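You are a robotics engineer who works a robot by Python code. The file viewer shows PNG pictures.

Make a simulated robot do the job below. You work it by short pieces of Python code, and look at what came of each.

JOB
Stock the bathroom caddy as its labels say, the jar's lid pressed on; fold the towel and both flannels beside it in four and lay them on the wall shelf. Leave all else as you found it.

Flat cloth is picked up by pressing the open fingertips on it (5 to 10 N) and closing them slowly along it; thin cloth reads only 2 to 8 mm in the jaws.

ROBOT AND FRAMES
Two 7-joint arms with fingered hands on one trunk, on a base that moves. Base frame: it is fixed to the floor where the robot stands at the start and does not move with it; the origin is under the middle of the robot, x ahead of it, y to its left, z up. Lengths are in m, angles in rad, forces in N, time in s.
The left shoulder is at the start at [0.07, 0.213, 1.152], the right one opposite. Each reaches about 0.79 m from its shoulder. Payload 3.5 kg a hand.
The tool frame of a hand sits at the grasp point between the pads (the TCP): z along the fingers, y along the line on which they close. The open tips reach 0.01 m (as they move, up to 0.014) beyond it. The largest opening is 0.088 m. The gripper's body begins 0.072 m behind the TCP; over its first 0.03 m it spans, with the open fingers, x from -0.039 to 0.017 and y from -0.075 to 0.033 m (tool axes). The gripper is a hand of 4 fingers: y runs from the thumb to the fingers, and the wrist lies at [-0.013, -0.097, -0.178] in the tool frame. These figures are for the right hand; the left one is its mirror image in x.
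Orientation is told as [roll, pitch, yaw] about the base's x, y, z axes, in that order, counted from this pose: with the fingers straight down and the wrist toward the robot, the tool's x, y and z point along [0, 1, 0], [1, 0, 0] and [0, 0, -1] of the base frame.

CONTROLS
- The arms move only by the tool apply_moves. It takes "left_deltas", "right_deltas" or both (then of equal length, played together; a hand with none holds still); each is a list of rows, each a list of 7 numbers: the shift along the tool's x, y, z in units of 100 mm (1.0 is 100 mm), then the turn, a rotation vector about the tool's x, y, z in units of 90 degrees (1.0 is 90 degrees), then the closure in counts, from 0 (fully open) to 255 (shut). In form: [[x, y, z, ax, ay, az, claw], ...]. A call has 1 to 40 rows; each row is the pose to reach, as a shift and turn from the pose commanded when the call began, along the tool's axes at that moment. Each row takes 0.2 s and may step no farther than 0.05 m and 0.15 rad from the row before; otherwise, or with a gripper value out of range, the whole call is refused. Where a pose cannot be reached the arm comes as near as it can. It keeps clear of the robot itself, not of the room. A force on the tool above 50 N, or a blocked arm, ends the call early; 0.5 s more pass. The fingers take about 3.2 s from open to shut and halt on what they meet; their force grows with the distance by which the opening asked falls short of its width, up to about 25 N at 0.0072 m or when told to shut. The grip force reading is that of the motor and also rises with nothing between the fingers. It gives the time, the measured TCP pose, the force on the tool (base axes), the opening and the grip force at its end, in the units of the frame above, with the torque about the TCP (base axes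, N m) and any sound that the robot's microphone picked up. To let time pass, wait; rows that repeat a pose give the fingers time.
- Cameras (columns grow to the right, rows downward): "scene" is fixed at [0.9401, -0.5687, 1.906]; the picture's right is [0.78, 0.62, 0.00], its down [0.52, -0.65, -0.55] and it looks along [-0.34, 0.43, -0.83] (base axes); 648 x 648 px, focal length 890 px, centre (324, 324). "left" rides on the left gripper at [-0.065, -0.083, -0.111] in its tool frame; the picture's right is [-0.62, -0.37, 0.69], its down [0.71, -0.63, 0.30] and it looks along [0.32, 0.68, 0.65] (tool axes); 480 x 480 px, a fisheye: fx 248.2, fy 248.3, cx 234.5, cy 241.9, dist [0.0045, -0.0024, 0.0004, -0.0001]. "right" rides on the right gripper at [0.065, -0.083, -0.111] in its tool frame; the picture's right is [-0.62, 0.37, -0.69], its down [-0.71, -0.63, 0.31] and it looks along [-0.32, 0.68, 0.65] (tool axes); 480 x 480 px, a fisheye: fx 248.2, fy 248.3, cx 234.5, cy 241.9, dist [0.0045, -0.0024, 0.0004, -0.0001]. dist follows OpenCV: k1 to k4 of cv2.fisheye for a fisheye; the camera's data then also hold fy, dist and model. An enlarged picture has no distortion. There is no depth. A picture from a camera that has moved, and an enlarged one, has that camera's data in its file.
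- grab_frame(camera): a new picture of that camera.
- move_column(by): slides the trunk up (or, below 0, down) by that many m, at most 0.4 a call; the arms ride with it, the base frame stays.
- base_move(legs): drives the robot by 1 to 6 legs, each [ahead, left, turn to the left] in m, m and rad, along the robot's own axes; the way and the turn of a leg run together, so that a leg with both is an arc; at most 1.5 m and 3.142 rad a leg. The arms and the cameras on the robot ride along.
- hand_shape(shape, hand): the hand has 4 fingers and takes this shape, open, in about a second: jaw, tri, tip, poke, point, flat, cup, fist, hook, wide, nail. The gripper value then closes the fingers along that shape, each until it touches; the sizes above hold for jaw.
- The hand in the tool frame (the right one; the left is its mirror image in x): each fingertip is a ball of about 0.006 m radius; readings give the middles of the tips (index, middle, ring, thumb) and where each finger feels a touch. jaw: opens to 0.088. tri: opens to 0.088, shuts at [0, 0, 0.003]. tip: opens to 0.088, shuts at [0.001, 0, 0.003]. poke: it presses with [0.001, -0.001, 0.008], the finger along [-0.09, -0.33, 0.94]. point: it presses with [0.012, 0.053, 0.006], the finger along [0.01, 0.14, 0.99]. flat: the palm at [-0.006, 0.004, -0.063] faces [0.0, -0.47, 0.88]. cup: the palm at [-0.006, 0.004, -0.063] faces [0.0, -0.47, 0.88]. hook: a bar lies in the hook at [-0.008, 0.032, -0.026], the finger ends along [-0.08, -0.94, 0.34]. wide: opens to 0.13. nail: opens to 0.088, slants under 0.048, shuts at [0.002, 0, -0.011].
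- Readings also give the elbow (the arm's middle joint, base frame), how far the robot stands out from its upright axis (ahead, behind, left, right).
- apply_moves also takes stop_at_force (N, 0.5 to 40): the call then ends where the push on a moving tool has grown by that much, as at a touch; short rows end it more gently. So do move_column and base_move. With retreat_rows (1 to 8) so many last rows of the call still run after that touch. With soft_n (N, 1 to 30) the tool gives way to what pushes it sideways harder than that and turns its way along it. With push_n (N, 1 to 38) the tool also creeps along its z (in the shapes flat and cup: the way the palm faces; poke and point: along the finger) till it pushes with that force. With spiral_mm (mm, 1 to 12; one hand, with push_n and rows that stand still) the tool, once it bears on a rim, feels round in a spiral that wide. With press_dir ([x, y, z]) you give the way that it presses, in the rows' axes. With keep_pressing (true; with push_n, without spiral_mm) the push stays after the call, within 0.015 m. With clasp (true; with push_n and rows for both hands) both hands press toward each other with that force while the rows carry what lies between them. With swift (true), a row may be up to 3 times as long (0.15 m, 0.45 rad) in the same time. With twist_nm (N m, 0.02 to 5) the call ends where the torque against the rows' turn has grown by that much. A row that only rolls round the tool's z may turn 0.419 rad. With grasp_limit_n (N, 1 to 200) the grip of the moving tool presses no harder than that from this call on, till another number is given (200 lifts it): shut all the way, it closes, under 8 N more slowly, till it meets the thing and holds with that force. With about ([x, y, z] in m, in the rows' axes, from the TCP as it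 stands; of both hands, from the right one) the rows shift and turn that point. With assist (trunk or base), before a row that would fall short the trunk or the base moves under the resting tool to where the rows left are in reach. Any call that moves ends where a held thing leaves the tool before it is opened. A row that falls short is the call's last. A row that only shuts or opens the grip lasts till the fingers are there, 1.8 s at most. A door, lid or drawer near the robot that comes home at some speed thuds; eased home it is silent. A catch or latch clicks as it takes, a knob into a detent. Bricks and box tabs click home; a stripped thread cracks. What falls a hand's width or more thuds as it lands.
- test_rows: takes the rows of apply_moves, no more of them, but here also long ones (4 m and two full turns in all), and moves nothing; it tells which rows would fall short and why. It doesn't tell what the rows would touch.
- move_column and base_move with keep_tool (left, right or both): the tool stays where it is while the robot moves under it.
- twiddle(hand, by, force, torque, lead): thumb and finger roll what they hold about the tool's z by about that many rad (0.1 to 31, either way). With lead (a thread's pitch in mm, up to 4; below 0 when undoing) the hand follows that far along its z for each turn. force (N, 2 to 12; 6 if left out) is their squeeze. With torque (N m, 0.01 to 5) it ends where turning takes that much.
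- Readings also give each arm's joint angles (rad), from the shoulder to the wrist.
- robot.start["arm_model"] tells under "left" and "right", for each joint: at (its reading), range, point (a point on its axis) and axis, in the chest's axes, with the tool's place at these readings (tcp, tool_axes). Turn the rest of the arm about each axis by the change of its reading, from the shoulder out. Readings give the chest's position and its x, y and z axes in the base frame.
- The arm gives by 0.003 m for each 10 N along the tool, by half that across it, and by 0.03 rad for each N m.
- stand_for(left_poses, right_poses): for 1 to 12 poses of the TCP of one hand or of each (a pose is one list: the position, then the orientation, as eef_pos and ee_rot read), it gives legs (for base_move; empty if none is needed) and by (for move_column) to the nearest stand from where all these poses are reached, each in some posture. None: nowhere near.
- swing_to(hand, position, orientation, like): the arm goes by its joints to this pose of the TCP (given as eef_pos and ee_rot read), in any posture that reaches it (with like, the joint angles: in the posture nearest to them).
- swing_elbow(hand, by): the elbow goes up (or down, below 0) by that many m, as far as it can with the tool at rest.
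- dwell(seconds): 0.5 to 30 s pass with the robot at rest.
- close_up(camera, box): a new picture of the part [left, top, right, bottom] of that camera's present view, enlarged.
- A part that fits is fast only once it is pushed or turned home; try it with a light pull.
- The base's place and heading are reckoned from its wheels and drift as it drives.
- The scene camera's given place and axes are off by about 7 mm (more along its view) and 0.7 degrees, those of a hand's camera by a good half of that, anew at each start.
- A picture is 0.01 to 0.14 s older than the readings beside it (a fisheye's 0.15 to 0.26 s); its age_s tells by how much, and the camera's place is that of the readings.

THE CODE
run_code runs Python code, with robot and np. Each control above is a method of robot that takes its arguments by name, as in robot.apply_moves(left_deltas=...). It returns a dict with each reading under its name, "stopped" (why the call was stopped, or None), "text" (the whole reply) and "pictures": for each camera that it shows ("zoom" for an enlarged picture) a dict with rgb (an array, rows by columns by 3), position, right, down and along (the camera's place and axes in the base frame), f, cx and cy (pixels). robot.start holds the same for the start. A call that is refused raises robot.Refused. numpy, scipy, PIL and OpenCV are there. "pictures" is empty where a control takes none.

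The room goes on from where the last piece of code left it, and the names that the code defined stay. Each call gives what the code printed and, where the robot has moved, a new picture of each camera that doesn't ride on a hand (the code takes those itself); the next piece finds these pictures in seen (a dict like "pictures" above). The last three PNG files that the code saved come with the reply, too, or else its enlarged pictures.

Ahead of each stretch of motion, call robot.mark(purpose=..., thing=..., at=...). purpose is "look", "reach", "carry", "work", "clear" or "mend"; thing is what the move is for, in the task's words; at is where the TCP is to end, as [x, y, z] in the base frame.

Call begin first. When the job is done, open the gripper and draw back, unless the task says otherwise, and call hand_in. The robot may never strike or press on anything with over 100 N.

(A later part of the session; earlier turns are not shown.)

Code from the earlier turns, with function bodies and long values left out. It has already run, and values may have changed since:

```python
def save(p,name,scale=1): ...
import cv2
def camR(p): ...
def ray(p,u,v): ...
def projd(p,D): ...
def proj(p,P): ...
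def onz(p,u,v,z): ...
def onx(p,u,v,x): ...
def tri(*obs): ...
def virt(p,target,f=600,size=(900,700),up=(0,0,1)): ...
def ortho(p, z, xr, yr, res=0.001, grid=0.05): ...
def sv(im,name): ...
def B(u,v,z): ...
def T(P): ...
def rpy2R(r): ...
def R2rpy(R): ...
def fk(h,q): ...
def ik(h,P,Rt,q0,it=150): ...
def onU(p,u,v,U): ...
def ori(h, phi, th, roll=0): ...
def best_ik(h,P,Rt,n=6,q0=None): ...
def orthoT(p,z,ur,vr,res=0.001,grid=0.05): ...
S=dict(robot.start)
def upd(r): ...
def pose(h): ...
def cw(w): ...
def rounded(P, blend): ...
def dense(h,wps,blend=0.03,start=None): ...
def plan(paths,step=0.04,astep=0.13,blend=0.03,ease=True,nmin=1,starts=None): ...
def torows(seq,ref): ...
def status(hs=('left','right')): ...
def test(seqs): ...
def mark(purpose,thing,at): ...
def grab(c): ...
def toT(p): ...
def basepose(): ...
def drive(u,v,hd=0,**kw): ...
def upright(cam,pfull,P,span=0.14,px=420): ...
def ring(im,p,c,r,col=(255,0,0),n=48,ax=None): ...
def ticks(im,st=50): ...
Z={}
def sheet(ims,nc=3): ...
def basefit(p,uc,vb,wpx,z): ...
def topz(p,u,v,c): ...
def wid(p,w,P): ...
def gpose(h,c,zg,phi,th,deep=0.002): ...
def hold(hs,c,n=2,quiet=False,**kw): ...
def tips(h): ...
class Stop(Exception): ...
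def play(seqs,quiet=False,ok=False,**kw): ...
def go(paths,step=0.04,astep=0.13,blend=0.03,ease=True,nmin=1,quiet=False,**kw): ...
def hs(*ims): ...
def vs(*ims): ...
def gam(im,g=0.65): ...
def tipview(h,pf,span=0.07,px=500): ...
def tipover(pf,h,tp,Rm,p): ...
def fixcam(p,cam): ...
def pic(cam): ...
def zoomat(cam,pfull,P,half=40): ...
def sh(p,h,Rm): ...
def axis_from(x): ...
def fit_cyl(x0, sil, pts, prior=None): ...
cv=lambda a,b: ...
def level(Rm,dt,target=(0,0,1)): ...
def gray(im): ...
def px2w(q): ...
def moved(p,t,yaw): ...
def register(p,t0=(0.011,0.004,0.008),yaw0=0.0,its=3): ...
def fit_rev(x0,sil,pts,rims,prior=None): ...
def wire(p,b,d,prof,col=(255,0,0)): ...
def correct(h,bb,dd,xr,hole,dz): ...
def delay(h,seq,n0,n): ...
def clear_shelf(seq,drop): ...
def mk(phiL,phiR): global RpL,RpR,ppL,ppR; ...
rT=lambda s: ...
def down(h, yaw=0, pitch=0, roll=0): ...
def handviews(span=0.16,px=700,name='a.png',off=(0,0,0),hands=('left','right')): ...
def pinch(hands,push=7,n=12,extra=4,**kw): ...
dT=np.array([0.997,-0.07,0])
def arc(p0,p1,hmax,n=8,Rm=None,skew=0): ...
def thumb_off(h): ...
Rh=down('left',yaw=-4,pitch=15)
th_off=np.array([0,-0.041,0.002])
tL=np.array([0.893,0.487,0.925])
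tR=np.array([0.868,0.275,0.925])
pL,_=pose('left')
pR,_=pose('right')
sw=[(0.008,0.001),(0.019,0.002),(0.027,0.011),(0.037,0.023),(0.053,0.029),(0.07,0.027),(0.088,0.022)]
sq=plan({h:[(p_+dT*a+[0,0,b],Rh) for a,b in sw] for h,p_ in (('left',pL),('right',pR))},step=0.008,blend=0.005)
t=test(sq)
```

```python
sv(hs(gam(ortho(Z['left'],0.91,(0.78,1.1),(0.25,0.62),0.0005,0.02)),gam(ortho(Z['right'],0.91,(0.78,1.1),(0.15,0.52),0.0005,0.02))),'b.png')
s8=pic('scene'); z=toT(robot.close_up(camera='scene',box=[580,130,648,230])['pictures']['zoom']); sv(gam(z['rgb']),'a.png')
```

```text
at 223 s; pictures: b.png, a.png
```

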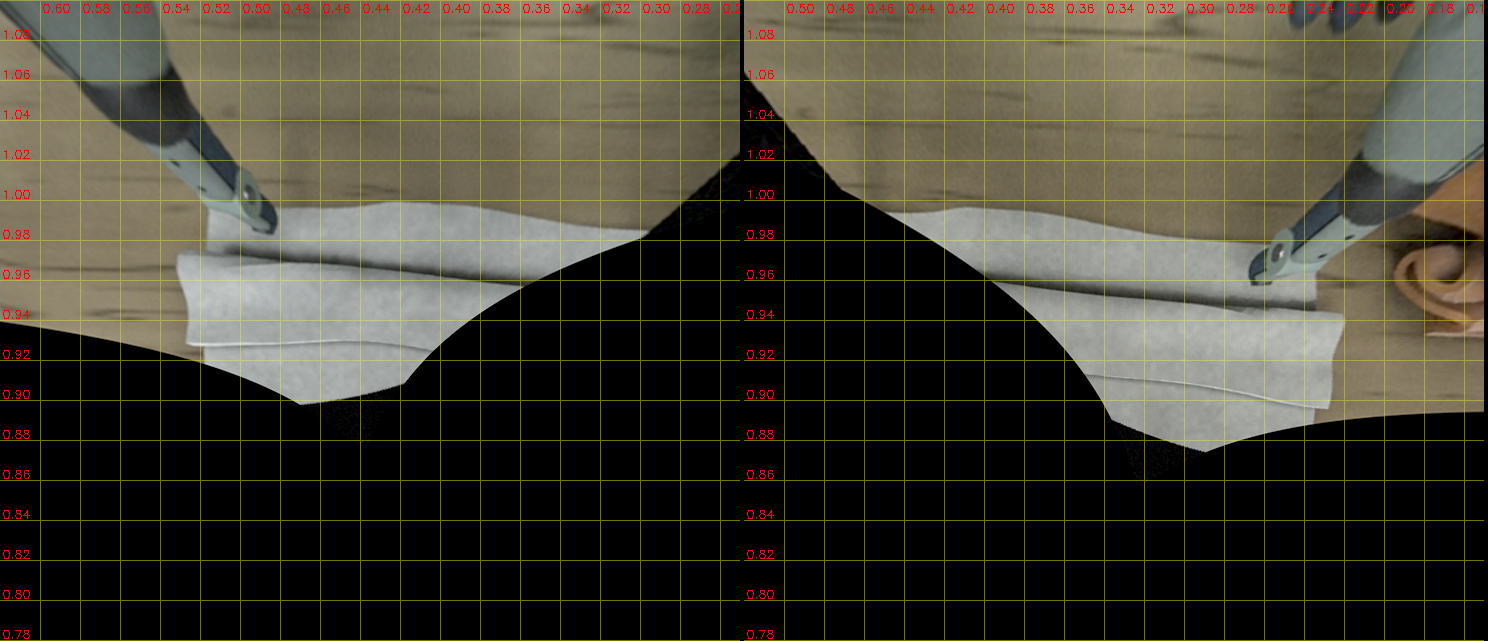

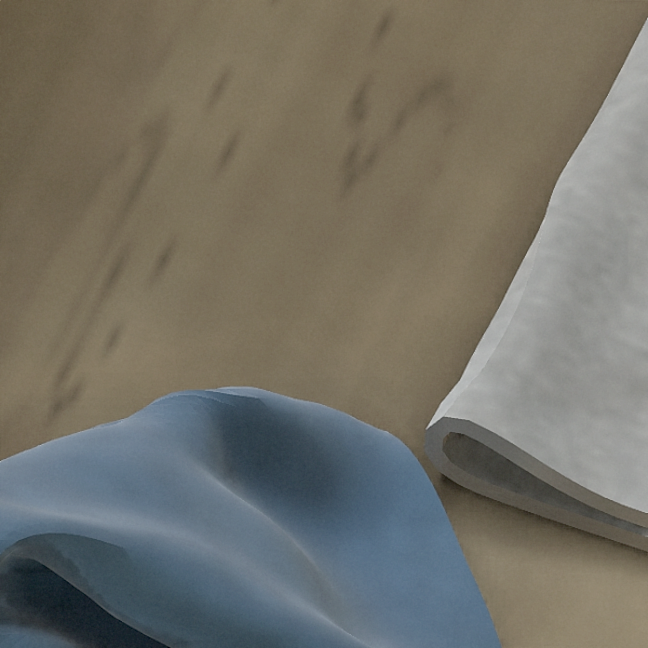

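```python
tL=np.array([0.912,0.487,0.9085]); tR=np.array([0.888,0.275,0.9085])
pL,_=pose('left'); pR,_=pose('right')
go({h:[(p_+[-0.02,0,0.018],Rh),(t_-Rh@th_off+[0,0,0.035],),(t_-Rh@th_off,)] for h,p_,t_ in (('left',pL,tL),('right',pR,tR))},step=0.025,blend=0.015,quiet=True)
print(tips('left')[3],tips('right')[3])
go({h:[(t_-Rh@th_off+dT*0.014,),(t_-Rh@th_off+dT*0.035+[0,0,0.003],)] for h,t_ in (('left',tL),('right',tR))},step=0.007)
handviews(0.16,off=(-0.025,0,-0.015))
```

```text
left joints allow a turn about the tool's z of: [1.571, -1.047]|right joints allow a turn about the tool's z of: [1.047, -1.92]
[0.9102 0.4861 0.9079] [0.8858 0.2748 0.9082]
left joints allow a turn about the tool's z of: [1.222, -0.698]|right joints allow a turn about the tool's z of: [0.873, -1.571]
left p [0.9857 0.4812 0.9226] z [ 0.26 -0.02 -0.96] y [ 0.96 -0.06  0.26] w 0.0707 gf 0.2 F [ 0.8 -0.2 -0.2] q [ 1.65  0.12  0.67  1.12  0.34  0.4  -0.48]
right p [0.9627 0.2692 0.9236] z [ 0.26 -0.02 -0.97] y [ 0.96 -0.06  0.26] w 0.0694 gf 0.1 F [ 0.3 -0.2 -0.8] q [ 1.7   0.15  0.67  1.25  0.46  0.51 -0.33]
at 227 s; pictures: scene, a.png
```

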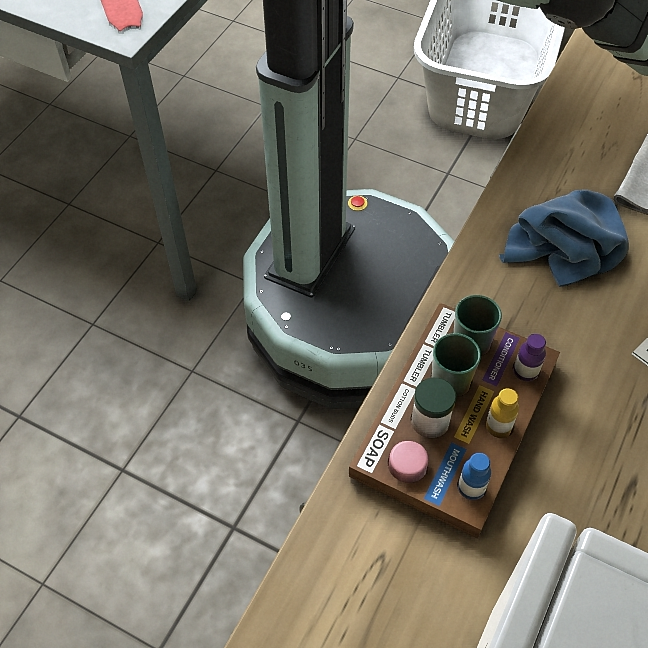

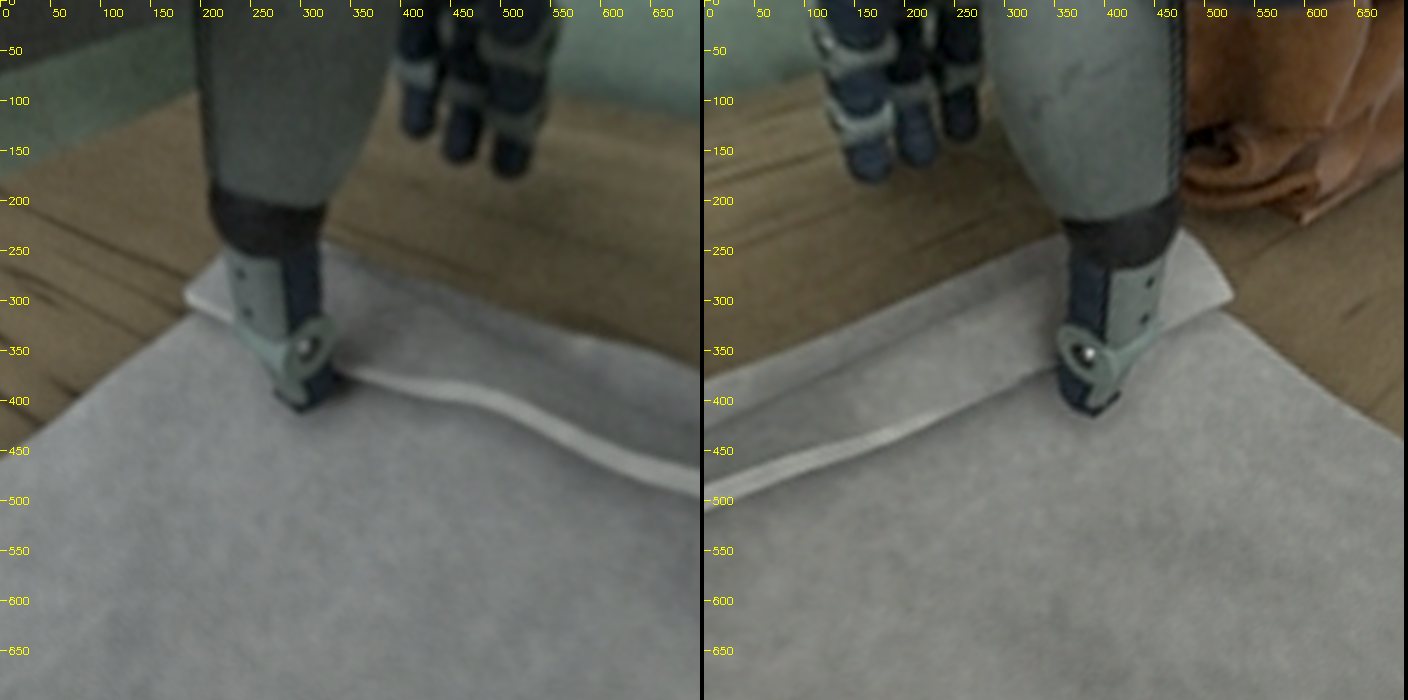

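```python
go({h:[(t_-Rh@th_off+dT*0.06+[0,0,0.007],),(t_-Rh@th_off+dT*0.085+[0,0,0.014],),(t_-Rh@th_off+dT*0.10+[0,0,0.03],)] for h,t_ in (('left',tL),('right',tR))},step=0.009,blend=0.01)
handviews(0.25,off=(-0.07,0,-0.035))
sv(hs(gam(ortho(Z['left'],0.90,(0.85,1.1),(0.3,0.62),0.0005,0.02)),gam(ortho(Z['right'],0.90,(0.85,1.1),(0.15,0.47),0.0005,0.02))),'b.png')
```

```text
left joints allow a turn about the tool's z of: [0.524, -0.175]|right joints allow a turn about the tool's z of: [0.349, -0.873]
left p [1.0512 0.4772 0.9521] z [ 0.27 -0.02 -0.96] y [ 0.96 -0.06  0.27] w 0.0707 gf 0.0 F [ 0.9  0.2 -0.2] q [ 1.52 -0.04  0.65  0.56  0.35  0.05 -0.56]
right p [1.0257 0.2653 0.9507] z [ 0.26 -0.02 -0.97] y [ 0.96 -0.06  0.26] w 0.0694 gf 0.1 F [-0.  -0.2 -0.7] q [ 1.63  0.05  0.66  0.87  0.43  0.24 -0.42]
at 230 s; pictures: scene, a.png, b.png
```

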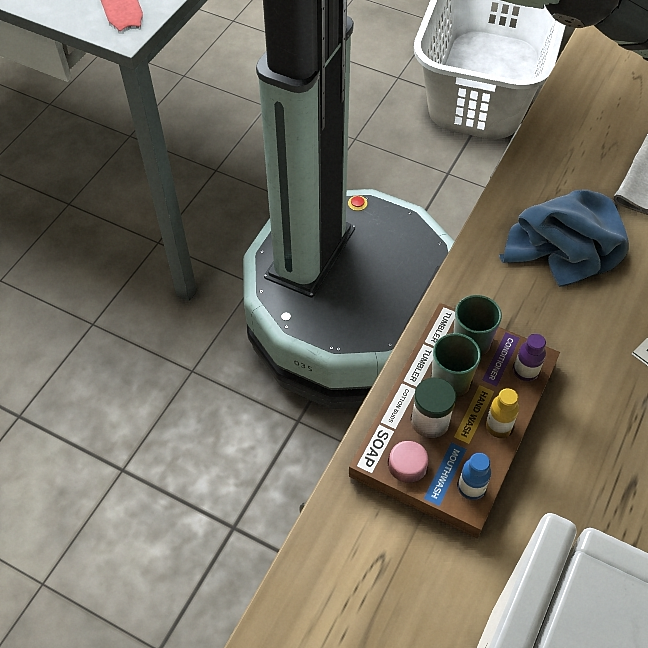

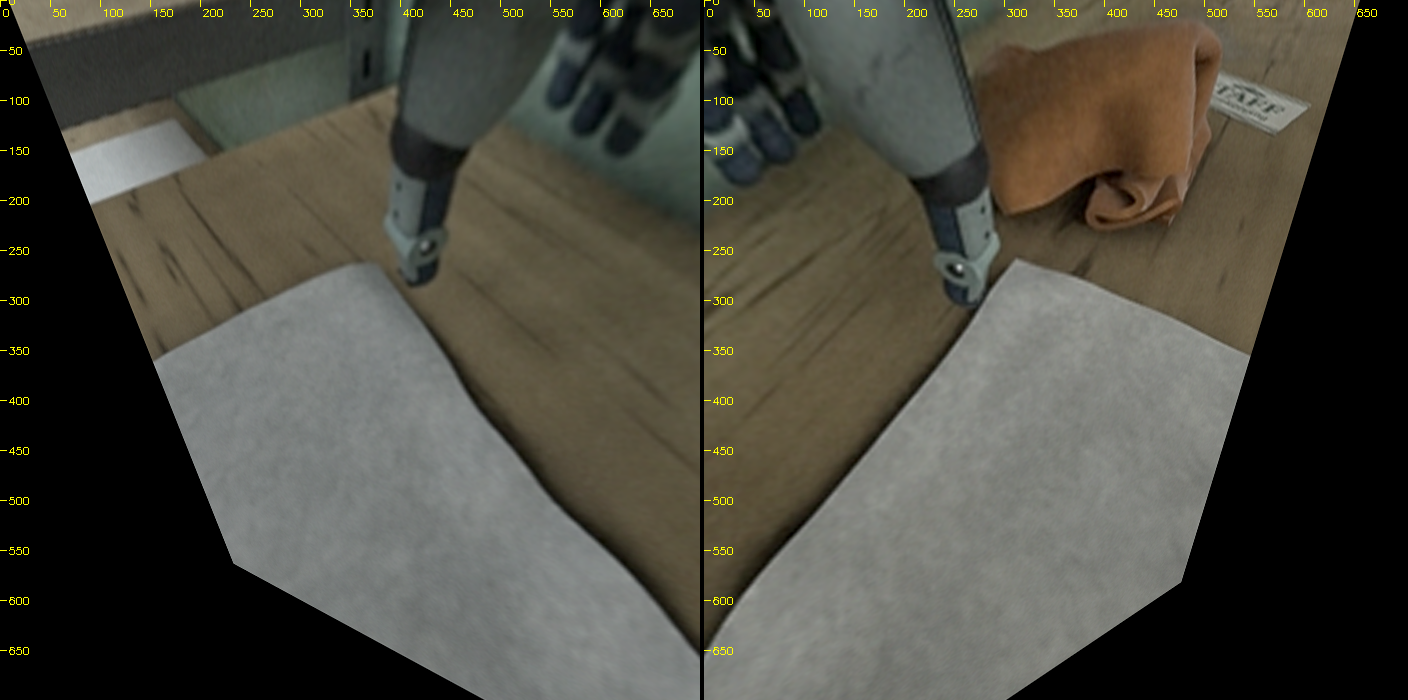

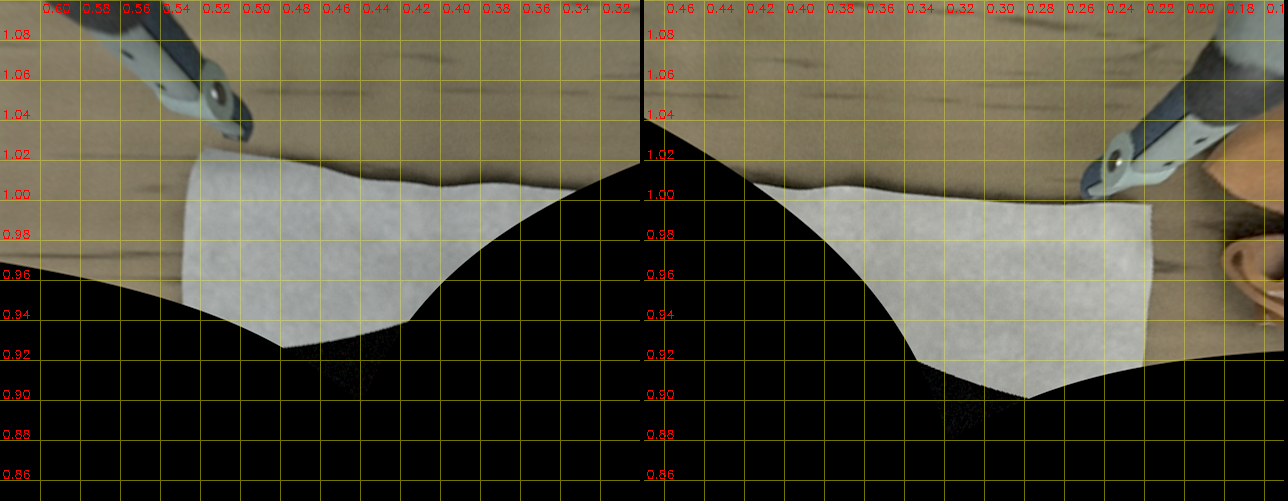

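```python
c0=np.array([0.905,0.378,0.92]); c1=np.array([0.745,0.43,0.905])
base_path={'left':[((0.97,0.44,0.99),down('left',12,5),0),(c0+[0,0,0.04],down('left',25)),(c0,),((0.88,0.43,0.905),down('left',0)),((0.82,0.44,0.905),down('left',-50)),(c1,down('left',-60))],'right':[((0.92,0.20,1.02),down('right',0,15)),((0.74,0.14,1.04),down('right',10,25))]}
test(plan(base_path))
for pit in (50,65,80):
    for yw in (20,35):
        pth={'left':base_path['left']+[((0.70,0.50,0.99),down('left',-40,25)),((0.56,0.505,0.93),down('left',-yw,pit)),((0.597,0.505,0.893),)],
             'right':base_path['right']+[((0.62,0.30,0.98),down('right',yw,pit-10)),((0.56,0.36,0.93),down('right',yw,pit)),((0.597,0.36,0.893),)]}
        for h in pth:
            sq=plan({h:pth[h]},step=0.06,astep=0.25); r=robot.test_rows(**{h+'_deltas':torows(sq[h],pose(h))}); print(pit,yw,h,len(sq[h]),r['text'].split('\n')[0][:230])
```

```text
20 rows: every row is in reach
left fingertips at the last pose, as now bent (base frame): [[0.674, 0.526, 0.902], [0.686, 0.536, 0.901], [0.697, 0.544, 0.905], [0.625, 0.593, 0.902]]
right fingertips at the last pose, as now bent (base frame): [[0.735, 0.294, 1.055], [0.74, 0.281, 1.055], [0.744, 0.268, 1.057], [0.666, 0.263, 1.021]]
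50 20 left 18 left hand would fall short: row 4 (row 4: the arm would meet the other arm; short by 0.054 m and 0.105 rad; another posture of the arm reaches the last pose; with assist the robot looks for a place from which the rows are in reach
50 20 right 14 right hand would fall short: row 8, 9, 10, 11, 12, 13 (row 8: joint 4 at its end (1 is at the shoulder); short by 0.042 m and 0.052 rad; another posture of the arm reaches the last pose; with assist the robot looks for a place fro
50 35 left 18 left hand would fall short: row 4 (row 4: the arm would meet the other arm; short by 0.051 m and 0.105 rad; another posture of the arm reaches the last pose; with assist the robot looks for a place from which the rows are in reach
50 35 right 14 right hand would fall short: row 8, 9, 10, 11 (row 8: joint 4 at its end (1 is at the shoulder); short by 0.027 m and 0.07 rad; another posture of the arm reaches the last pose; with assist the robot looks for a place from which t
65 20 left 19 left hand would fall short: row 4 (row 4: the arm would meet the other arm; short by 0.05 m and 0.122 rad; another posture of the arm reaches the last pose; with assist the robot looks for a place from which the rows are in reach)
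65 20 right 14 right hand would fall short: row 8, 9, 10, 11 (row 8: joint 4 at its end (1 is at the shoulder); short by 0.037 m and 0.087 rad; another posture of the arm reaches the last pose; with assist the robot looks for a place from which 
65 35 left 19 left hand would fall short: row 4 (row 4: the arm would meet the other arm; short by 0.048 m and 0.122 rad; another posture of the arm reaches the last pose; with assist the robot looks for a place from which the rows are in reach
65 35 right 14 every row is in reach
80 20 left 20 left hand would fall short: row 4 (row 4: the arm would meet the other arm; short by 0.051 m and 0.122 rad; another posture of the arm reaches the last pose; with assist the robot looks for a place from which the rows are in reach
80 20 right 14 every row is in reach
80 35 left 20 left hand would fall short: row 4 (row 4: the arm would meet the other arm; short by 0.049 m and 0.122 rad; another posture of the arm reaches the last pose; with assist the robot looks for a place from which the rows are in reach
80 35 right 14 every row is in reach
at 230 s; pictures: scene
```

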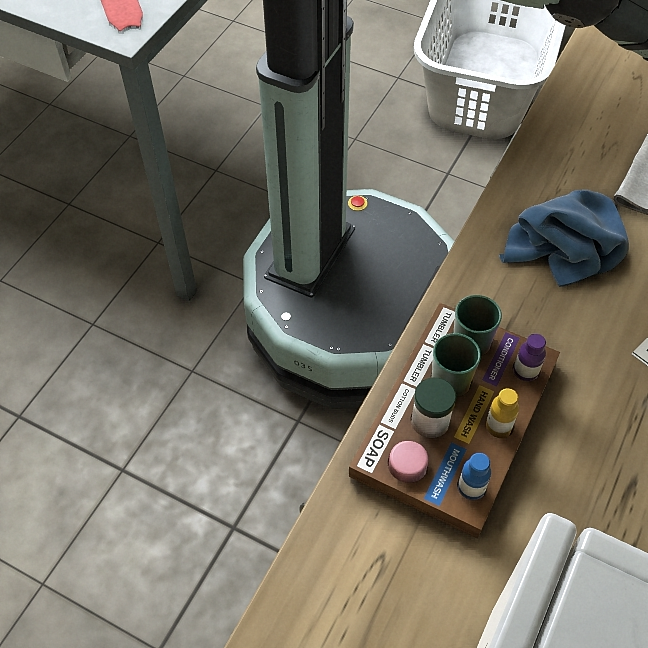

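```python
mark('work','towel',(0.80,0.42,0.905))
c0=np.array([0.905,0.378,0.918])
sl=plan({'left':[((0.99,0.46,0.985),down('left',8,8),0),(c0+[0.01,0.01,0.05],down('left',22)),(c0,down('left',25))]},step=0.025)['left']
sr=plan({'right':[((0.94,0.21,1.01),down('right',3,12)),((0.76,0.15,1.03),down('right',12,0),cw(0.045))]})['right']
n=max(len(sl)+3,len(sr)); sq={'left':delay('left',sl,3,n),'right':delay('right',sr,0,n)}; t=test(sq)
if 'every row' in t['text']:
    play(sq); r=hold('left',0,6,push_n=4)
    l8=pic('left'); r8=pic('right')
    sv(hs(gam(ortho(l8,0.90,(0.6,1.1),(0.15,0.68),0.0008)),gam(ortho(r8,0.90,(0.6,1.1),(0.0,0.6),0.0008))),'b.png')
```

```text
14 rows: every row is in reach
left fingertips at the last pose, as now bent (base frame): [[0.856, 0.559, 0.915], [0.846, 0.572, 0.914], [0.84, 0.583, 0.918], [0.785, 0.515, 0.915]]
right fingertips at the last pose, as now bent (base frame): [[0.755, 0.31, 1.027], [0.76, 0.297, 1.027], [0.766, 0.284, 1.029], [0.68, 0.273, 1.028]]
left joints allow a turn about the tool's z of: [1.92, 0.0]|right joints allow a turn about the tool's z of: [2.443, -3.491]
left p [0.9051 0.378  0.9176] z [-0.01  0.   -1.  ] y [ 0.91  0.42 -0.  ] w 0.0877 gf 0.0 F [ 0.6 -0.1  0.1] q [ 1.56 -0.33  0.86  0.71  1.09  0.14  0.05]
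right p [0.7603 0.15   1.0301] z [ 0.  0. -1.] y [0.98 0.21 0.  ] w 0.0445 gf 0.0 F [ 0.7 -0.3 -0.1] q [ 2.43  0.81  0.39  2.2   0.47  0.32 -0.7 ]
left p [0.9048 0.3781 0.9083] z [-0.  0. -1.] y [ 0.91  0.42 -0.  ] w 0.0877 gf 0.0 F [0.3 0.  0.7] q [ 1.53 -0.34  0.84  0.68  1.07  0.14  0.04]
at 236 s; pictures: scene, b.png
```

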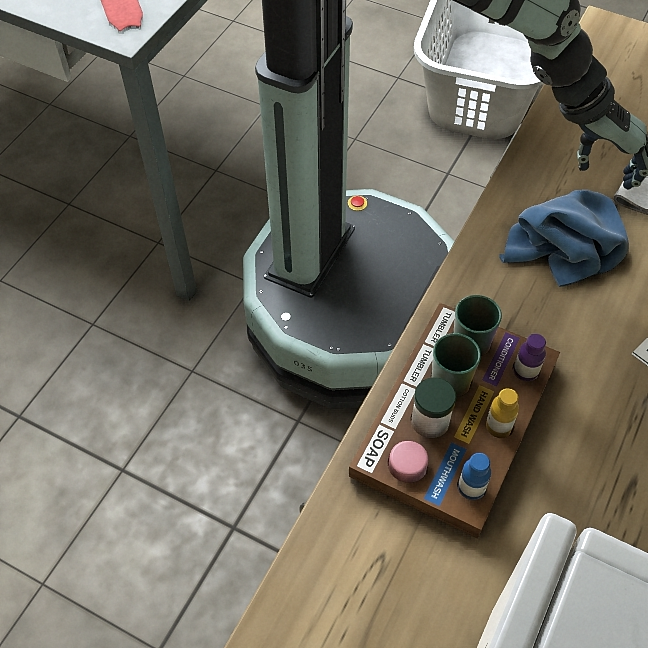

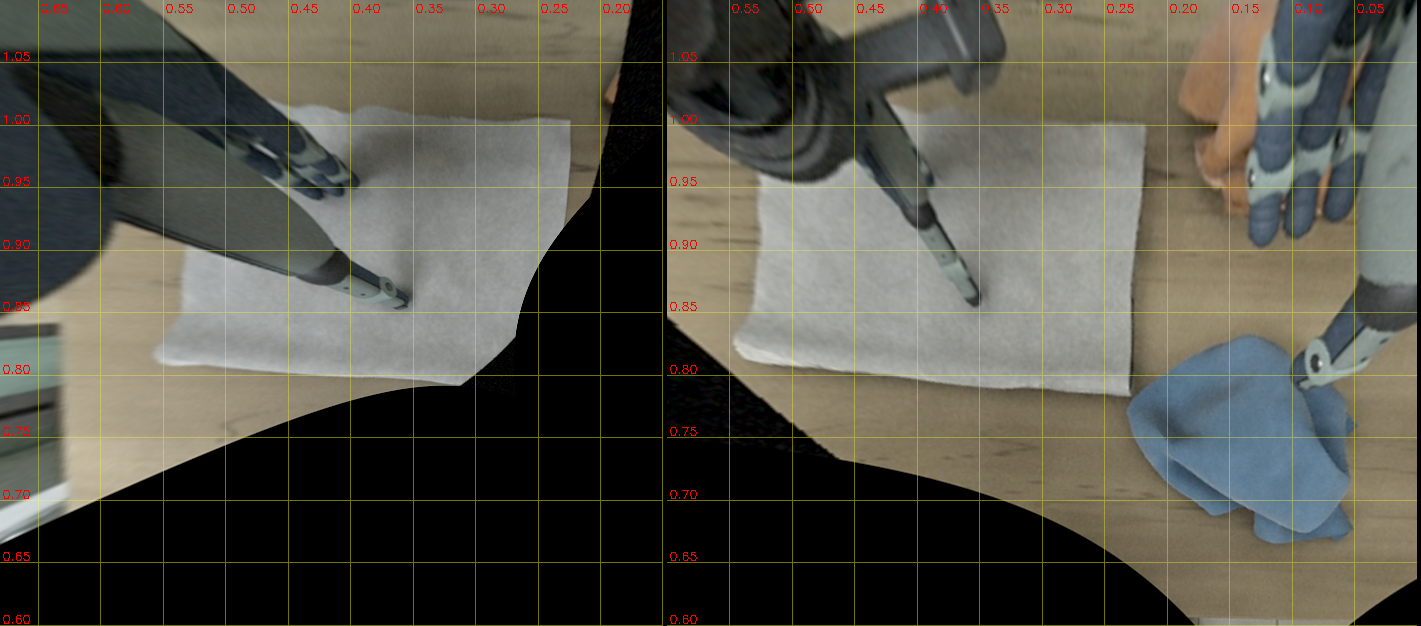

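```python
p,Rm=pose('left'); z0=p[2]
sl=plan({'left':[((0.895,0.43,z0),down('left',8)),((0.86,0.44,z0),down('left',-30)),((0.81,0.425,z0),down('left',-60))]},step=0.012,astep=0.075,blend=0.02)['left']
sq={'left':delay('left',sl,4,len(sl)+4)}; t=test(sq)
if 'every row' in t['text']:
    play(sq,push_n=4)
    l8=pic('left'); r8=pic('right')
    sv(hs(gam(ortho(l8,0.90,(0.6,1.1),(0.15,0.68),0.0008)),gam(ortho(r8,0.90,(0.6,1.1),(0.0,0.6),0.0008))),'b.png')
```

```text
27 rows: every row is in reach
left fingertips at the last pose, as now bent (base frame): [[0.745, 0.528, 0.906], [0.757, 0.536, 0.904], [0.767, 0.545, 0.908], [0.684, 0.606, 0.906]]
left joints allow a turn about the tool's z of: [1.745, -2.094]
left p [0.8108 0.4249 0.905 ] z [ 0.01 -0.01 -1.  ] y [ 0.5  -0.87  0.01] w 0.0752 gf 0.2 F [1.3 0.4 3.7] q [ 1.84  0.21  0.47  1.59 -0.09 -0.   -1.16]
at 243 s; pictures: scene, b.png
```

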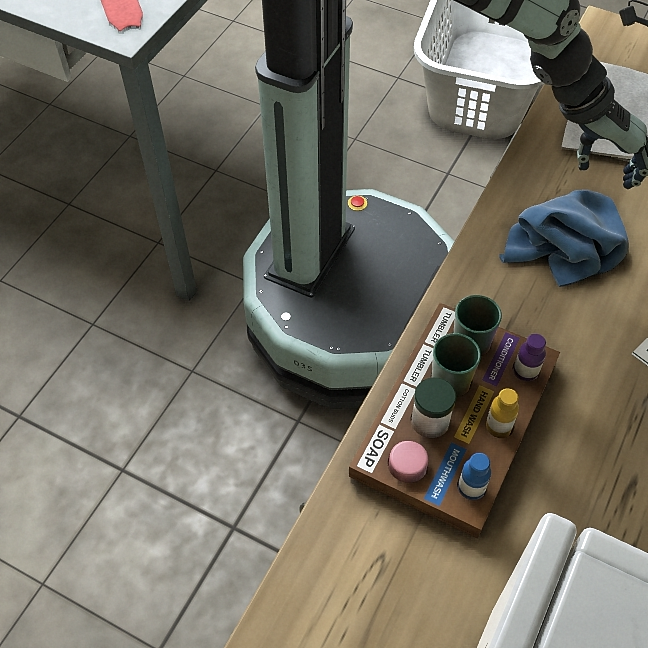

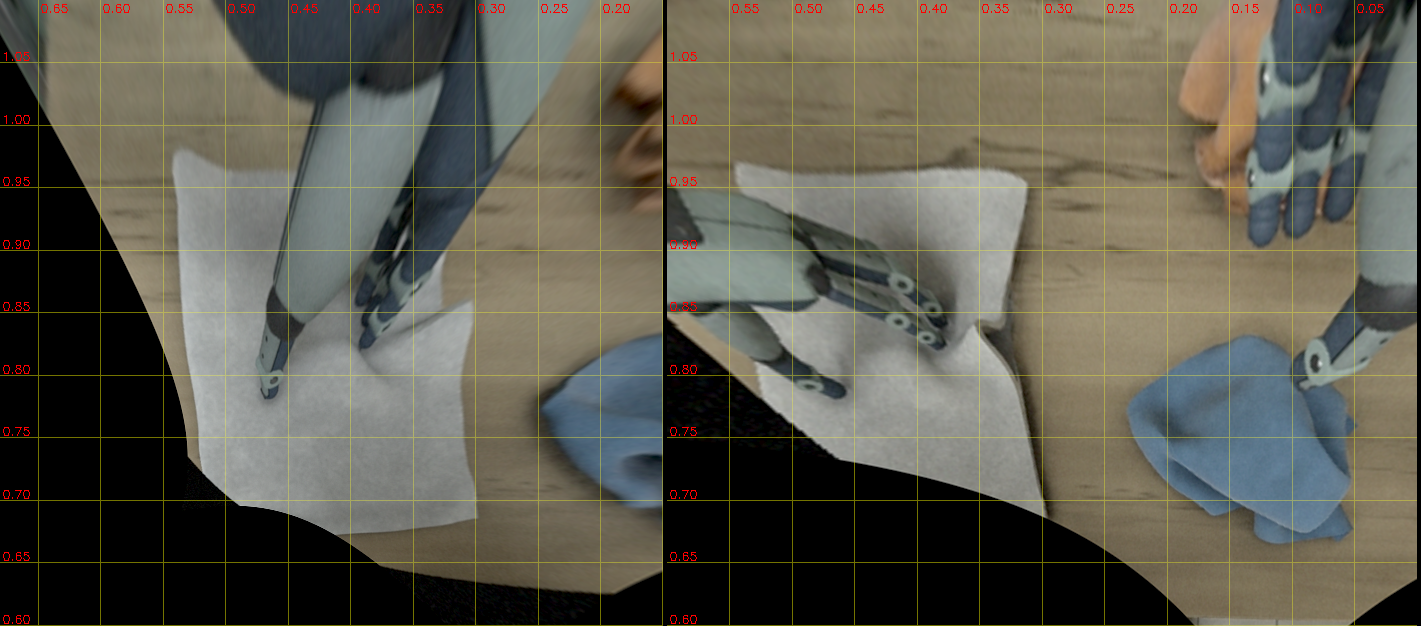

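```python
p,Rm=pose('left'); mark('reach','towel',(0.71,0.41,0.915))
sq=plan({'left':[(p+[0,0,0.035],),((0.705,0.487,0.96),down('left',-15),cw(0.045))],'right':[((0.73,0.26,1.01),down('right',15)),((0.715,0.335,0.96),down('right',15))]},step=0.03,blend=0.02); t=test(sq)
def maps(z,ur,vr,res=0.0007,name='b.png',grid=0.05,hands=('left','right')):
    for h in hands: Z[h]=pic(h)
    sv(hs(*[gam(ortho(Z[h],z,ur,vr,res,grid)) for h in hands]),name)
if 'every row' in t['text']:
    play(sq); maps(0.90,(0.6,1.05),(0.22,0.62),0.0006)
    sv(hs(cv2.resize(gam(Z['left']['rgb']),None,fx=1.6,fy=1.6),cv2.resize(gam(Z['right']['rgb']),None,fx=1.6,fy=1.6)),'a.png')
```

```text
10 rows: every row is in reach
left fingertips at the last pose, as now bent (base frame): [[0.642, 0.602, 0.954], [0.652, 0.614, 0.955], [0.653, 0.628, 0.959], [0.556, 0.611, 0.958]]
right fingertips at the last pose, as now bent (base frame): [[0.664, 0.479, 0.955], [0.671, 0.467, 0.956], [0.677, 0.454, 0.96], [0.615, 0.45, 0.957]]
left joints allow a turn about the tool's z of: [3.142, -1.047]|right joints allow a turn about the tool's z of: [1.047, -3.142]
left p [0.7046 0.4863 0.9582] z [-0.  0. -1.] y [ 0.97 -0.26 -0.  ] w 0.0445 gf 0.0 F [ 0.4 -0.3  0.2] q [ 2.12  0.2   0.55  2.3   0.52  0.71 -0.07]
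right p [0.7157 0.3354 0.9598] z [ 0. -0. -1.] y [0.97 0.25 0.  ] w 0.0445 gf 0.1 F [ 0.4 -0.6  0.3] q [2.06 0.11 0.71 2.2  0.69 0.64 0.04]
at 247 s; pictures: scene, b.png, a.png
```

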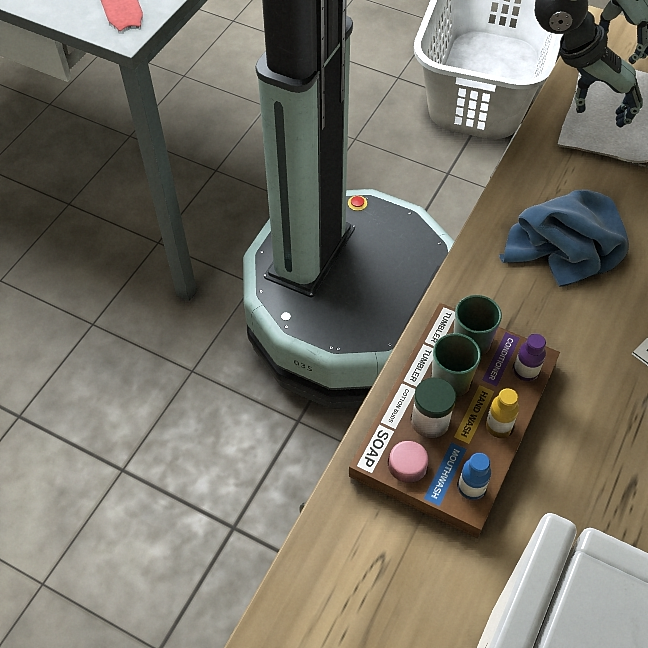

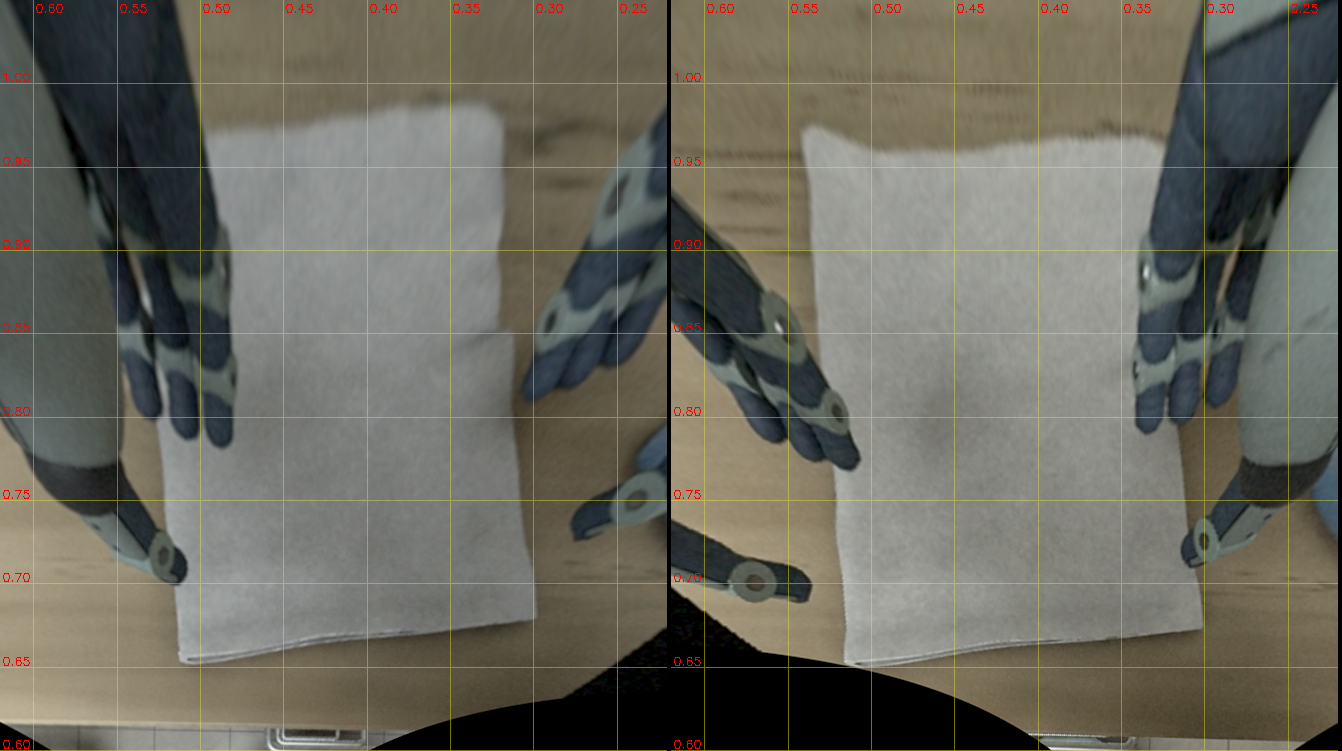

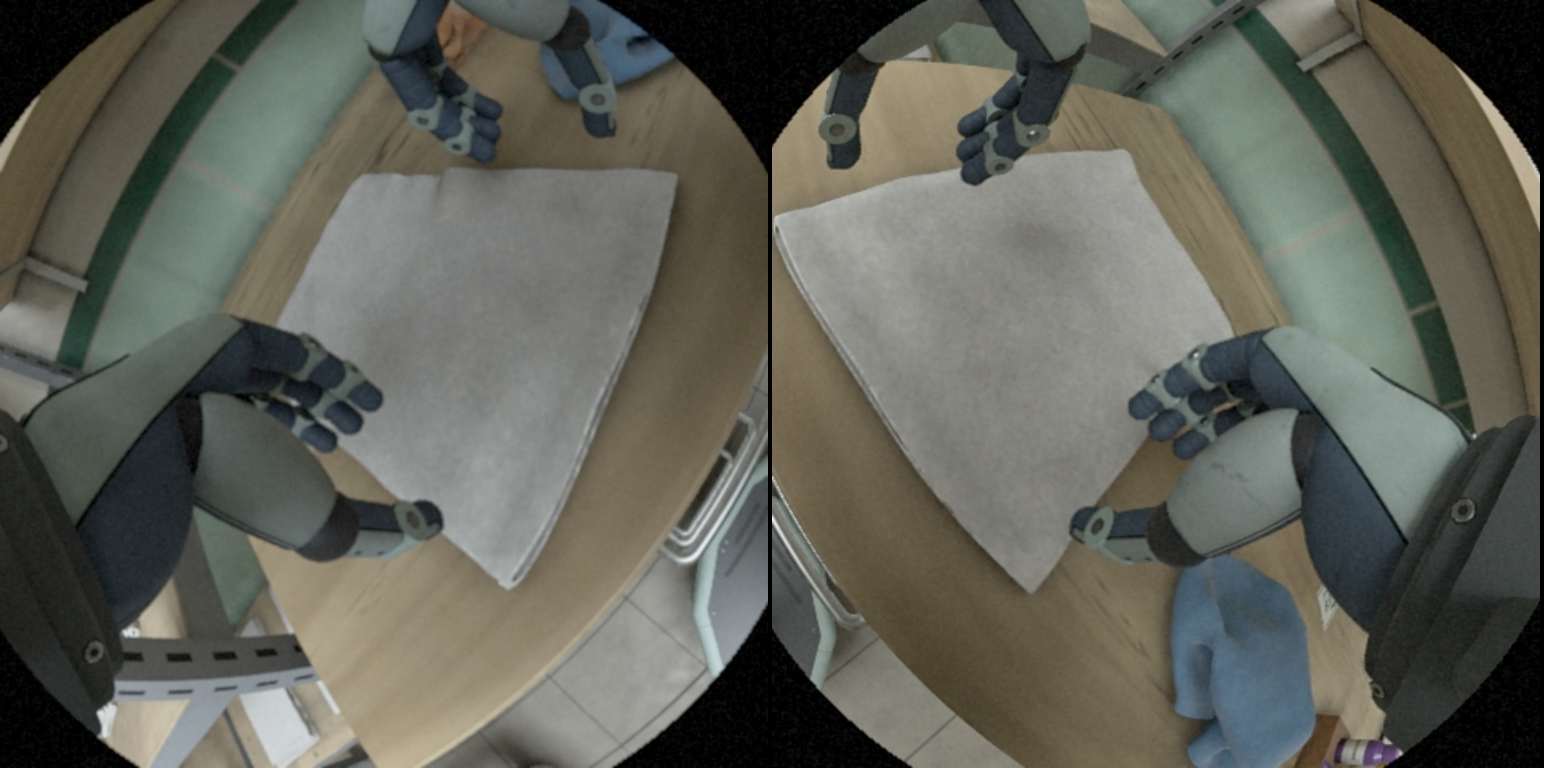

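```python
RL=down('left',-18); RR=down('right',26)
gL=np.array([0.692,0.478,0.917]); gR=np.array([0.7035,0.3525,0.917])
sq=plan({'left':[(gL+[0,0,0.015],RL),(gL,)],'right':[(gR+[0,0,0.015],RR),(gR,)]},step=0.02); t=test(sq)
if 'every row' in t['text']:
    play(sq,quiet=True); r=hold(['left','right'],cw(0.045),7,push_n=7)
    handviews(0.14,name='b.png')
    r=pinch(['left','right'],n=10); handviews(0.14)
```

```text
5 rows: every row is in reach
left fingertips at the last pose, as now bent (base frame): [[0.618, 0.59, 0.914], [0.62, 0.604, 0.914], [0.623, 0.618, 0.918], [0.562, 0.602, 0.914]]
right fingertips at the last pose, as now bent (base frame): [[0.645, 0.498, 0.913], [0.654, 0.487, 0.914], [0.663, 0.476, 0.917], [0.602, 0.46, 0.914]]
left joints allow a turn about the tool's z of: [0.0, 0.0]|right joints allow a turn about the tool's z of: [1.047, -2.793]
left p [0.6917 0.4779 0.9057] z [ 0.  0. -1.] y [ 0.95 -0.3   0.  ] w 0.0445 gf 0.1 F [1.  0.2 4.8] q [ 1.93  0.15  0.5   2.22  0.42  0.85 -0.19]
right p [0.7036 0.352  0.9055] z [ 0. -0. -1.] y [0.9  0.44 0.  ] w 0.0448 gf 0.1 F [-0.4 -0.4  5.3] q [ 1.89  0.12  0.62  2.1   0.41  0.74 -0.36]
left [[-0.007, 0.0129, 0.0021], [0.0081, 0.0117, 0.0036], [0.0229, 0.0069, 0.0002], [-0.0012, -0.0038, -0.0003]] None
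right [[0.0011, 0.0117, 0.0032], [-0.0086, 0.0091, 0.0021], [-0.0228, 0.0056, -0.0007], [0.002, -0.0034, 0.0002]] None
None
left p [0.692  0.4769 0.9049] z [ 0.01  0.   -1.  ] y [ 0.95 -0.3   0.01] w 0.0093 gf 25.1 F [ 1.  -1.7  8.1] q [ 1.93  0.15  0.5   2.22  0.42  0.85 -0.19]
right p [0.7033 0.3553 0.9045] z [ 0.  0. -1.] y [0.9  0.44 0.  ] w 0.0086 gf 25.1 F [-0.2  3.   7.5] q [ 1.88  0.11  0.62  2.1   0.4   0.74 -0.36]
at 255 s; pictures: scene, b.png, a.png
```

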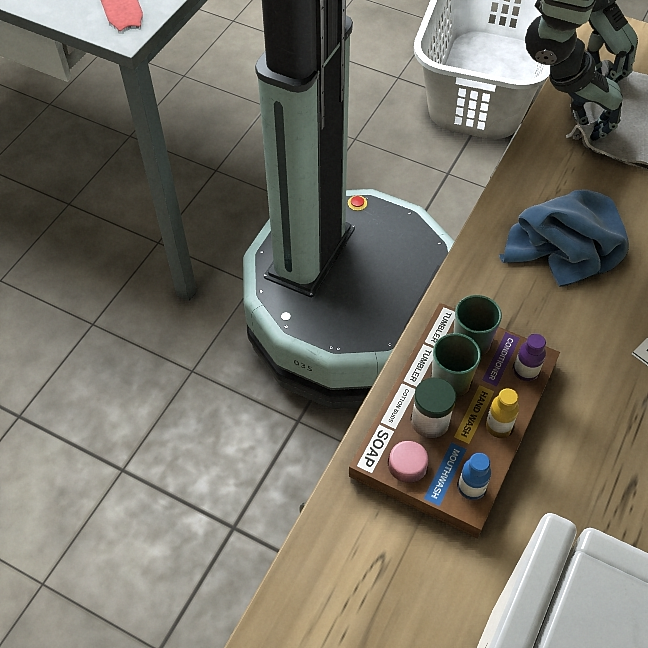

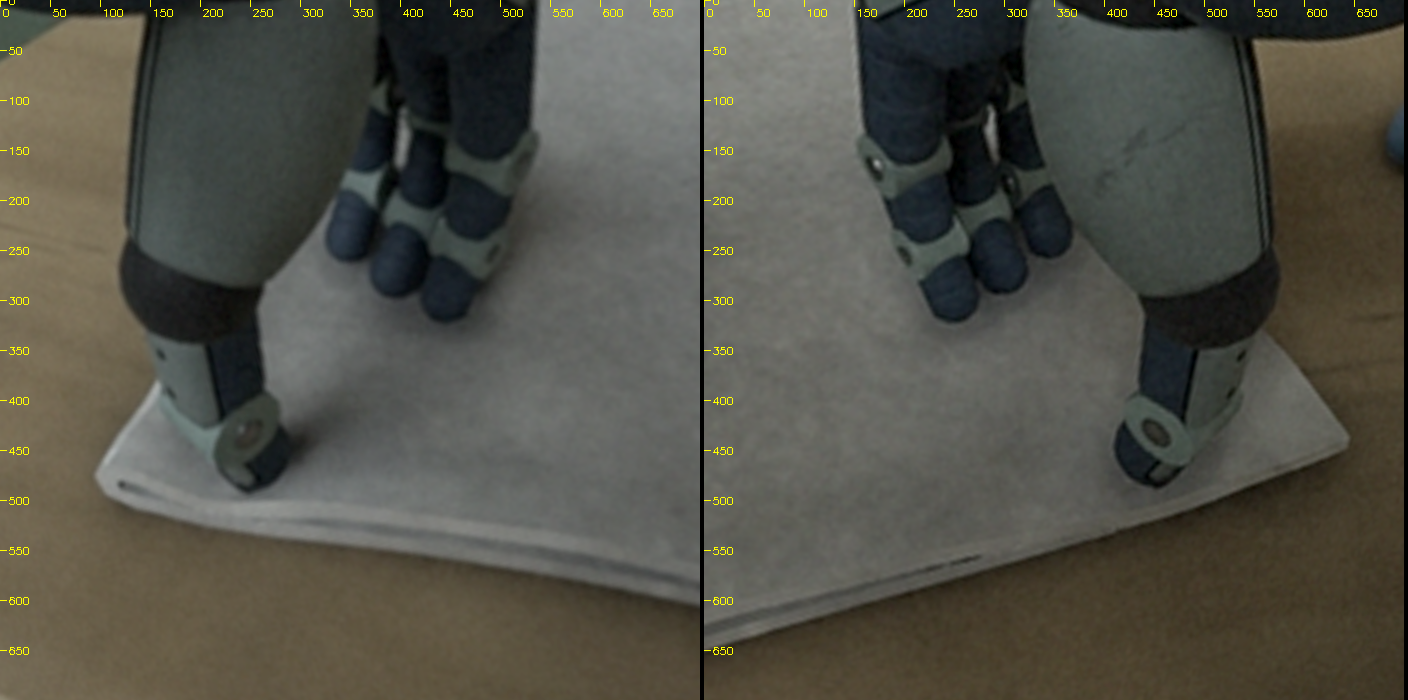

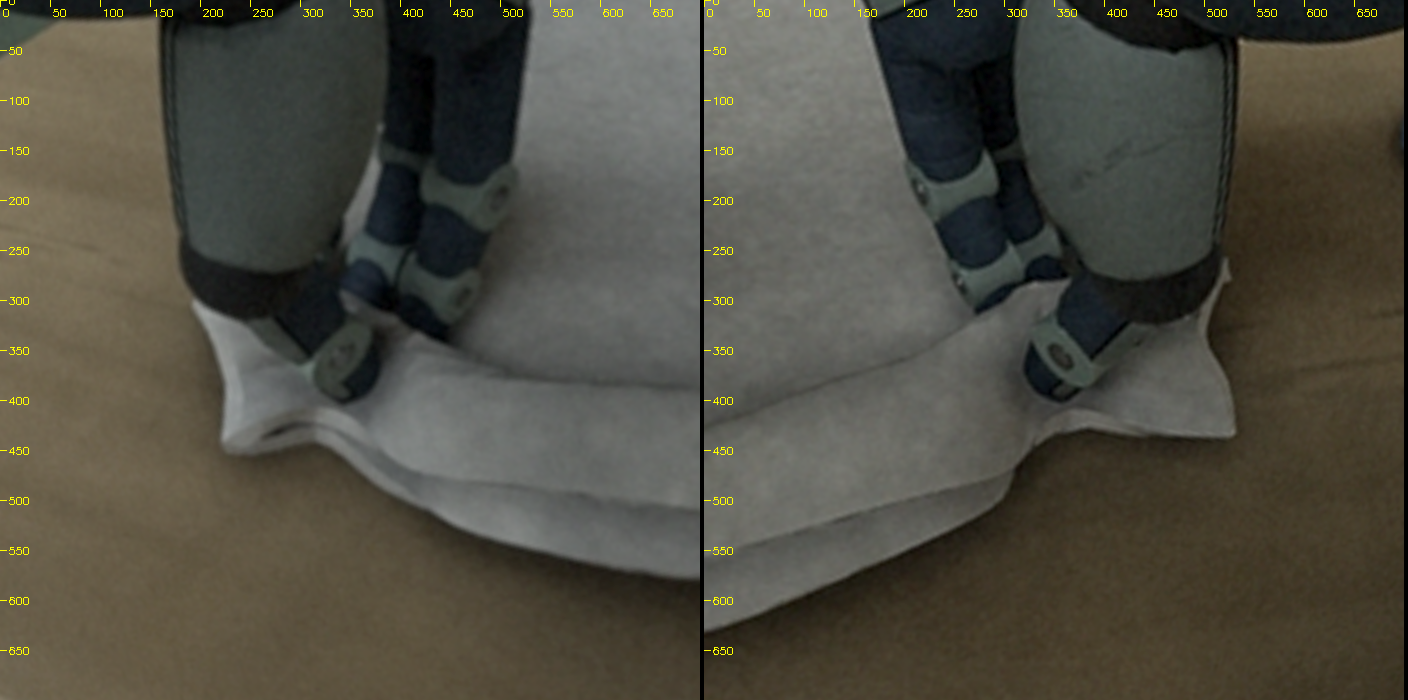

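```python
pL,_=pose('left'); pR,_=pose('right'); dT=np.array([0.997,0.075,0])
mark('work','towel',(0.86,0.43,0.94))
go({'left':[(pL+[0.0,-0.002,0.028],RL)],'right':[(pR+[0.0,0.0,0.028],RR)]},step=0.012)
maps(0.90,(0.6,1.05),(0.22,0.62),0.0006)
handviews(0.16)
```

```text
left joints allow a turn about the tool's z of: [0.0, 0.0]|right joints allow a turn about the tool's z of: [1.047, -2.793]
left p [0.6921 0.4752 0.9307] z [ 0.  0. -1.] y [ 0.95 -0.31  0.  ] w 0.0083 gf 25.6 F [ 0.7 -3.2  0.2] q [ 2.02  0.16  0.53  2.28  0.46  0.8  -0.15]
right p [0.7035 0.3532 0.93  ] z [ 0.  0. -1.] y [0.9  0.44 0.  ] w 0.0086 gf 25.0 F [ 0.2  2.6 -0.2] q [ 1.97  0.13  0.64  2.16  0.45  0.7  -0.32]
at 256 s; pictures: scene, b.png, a.png
```

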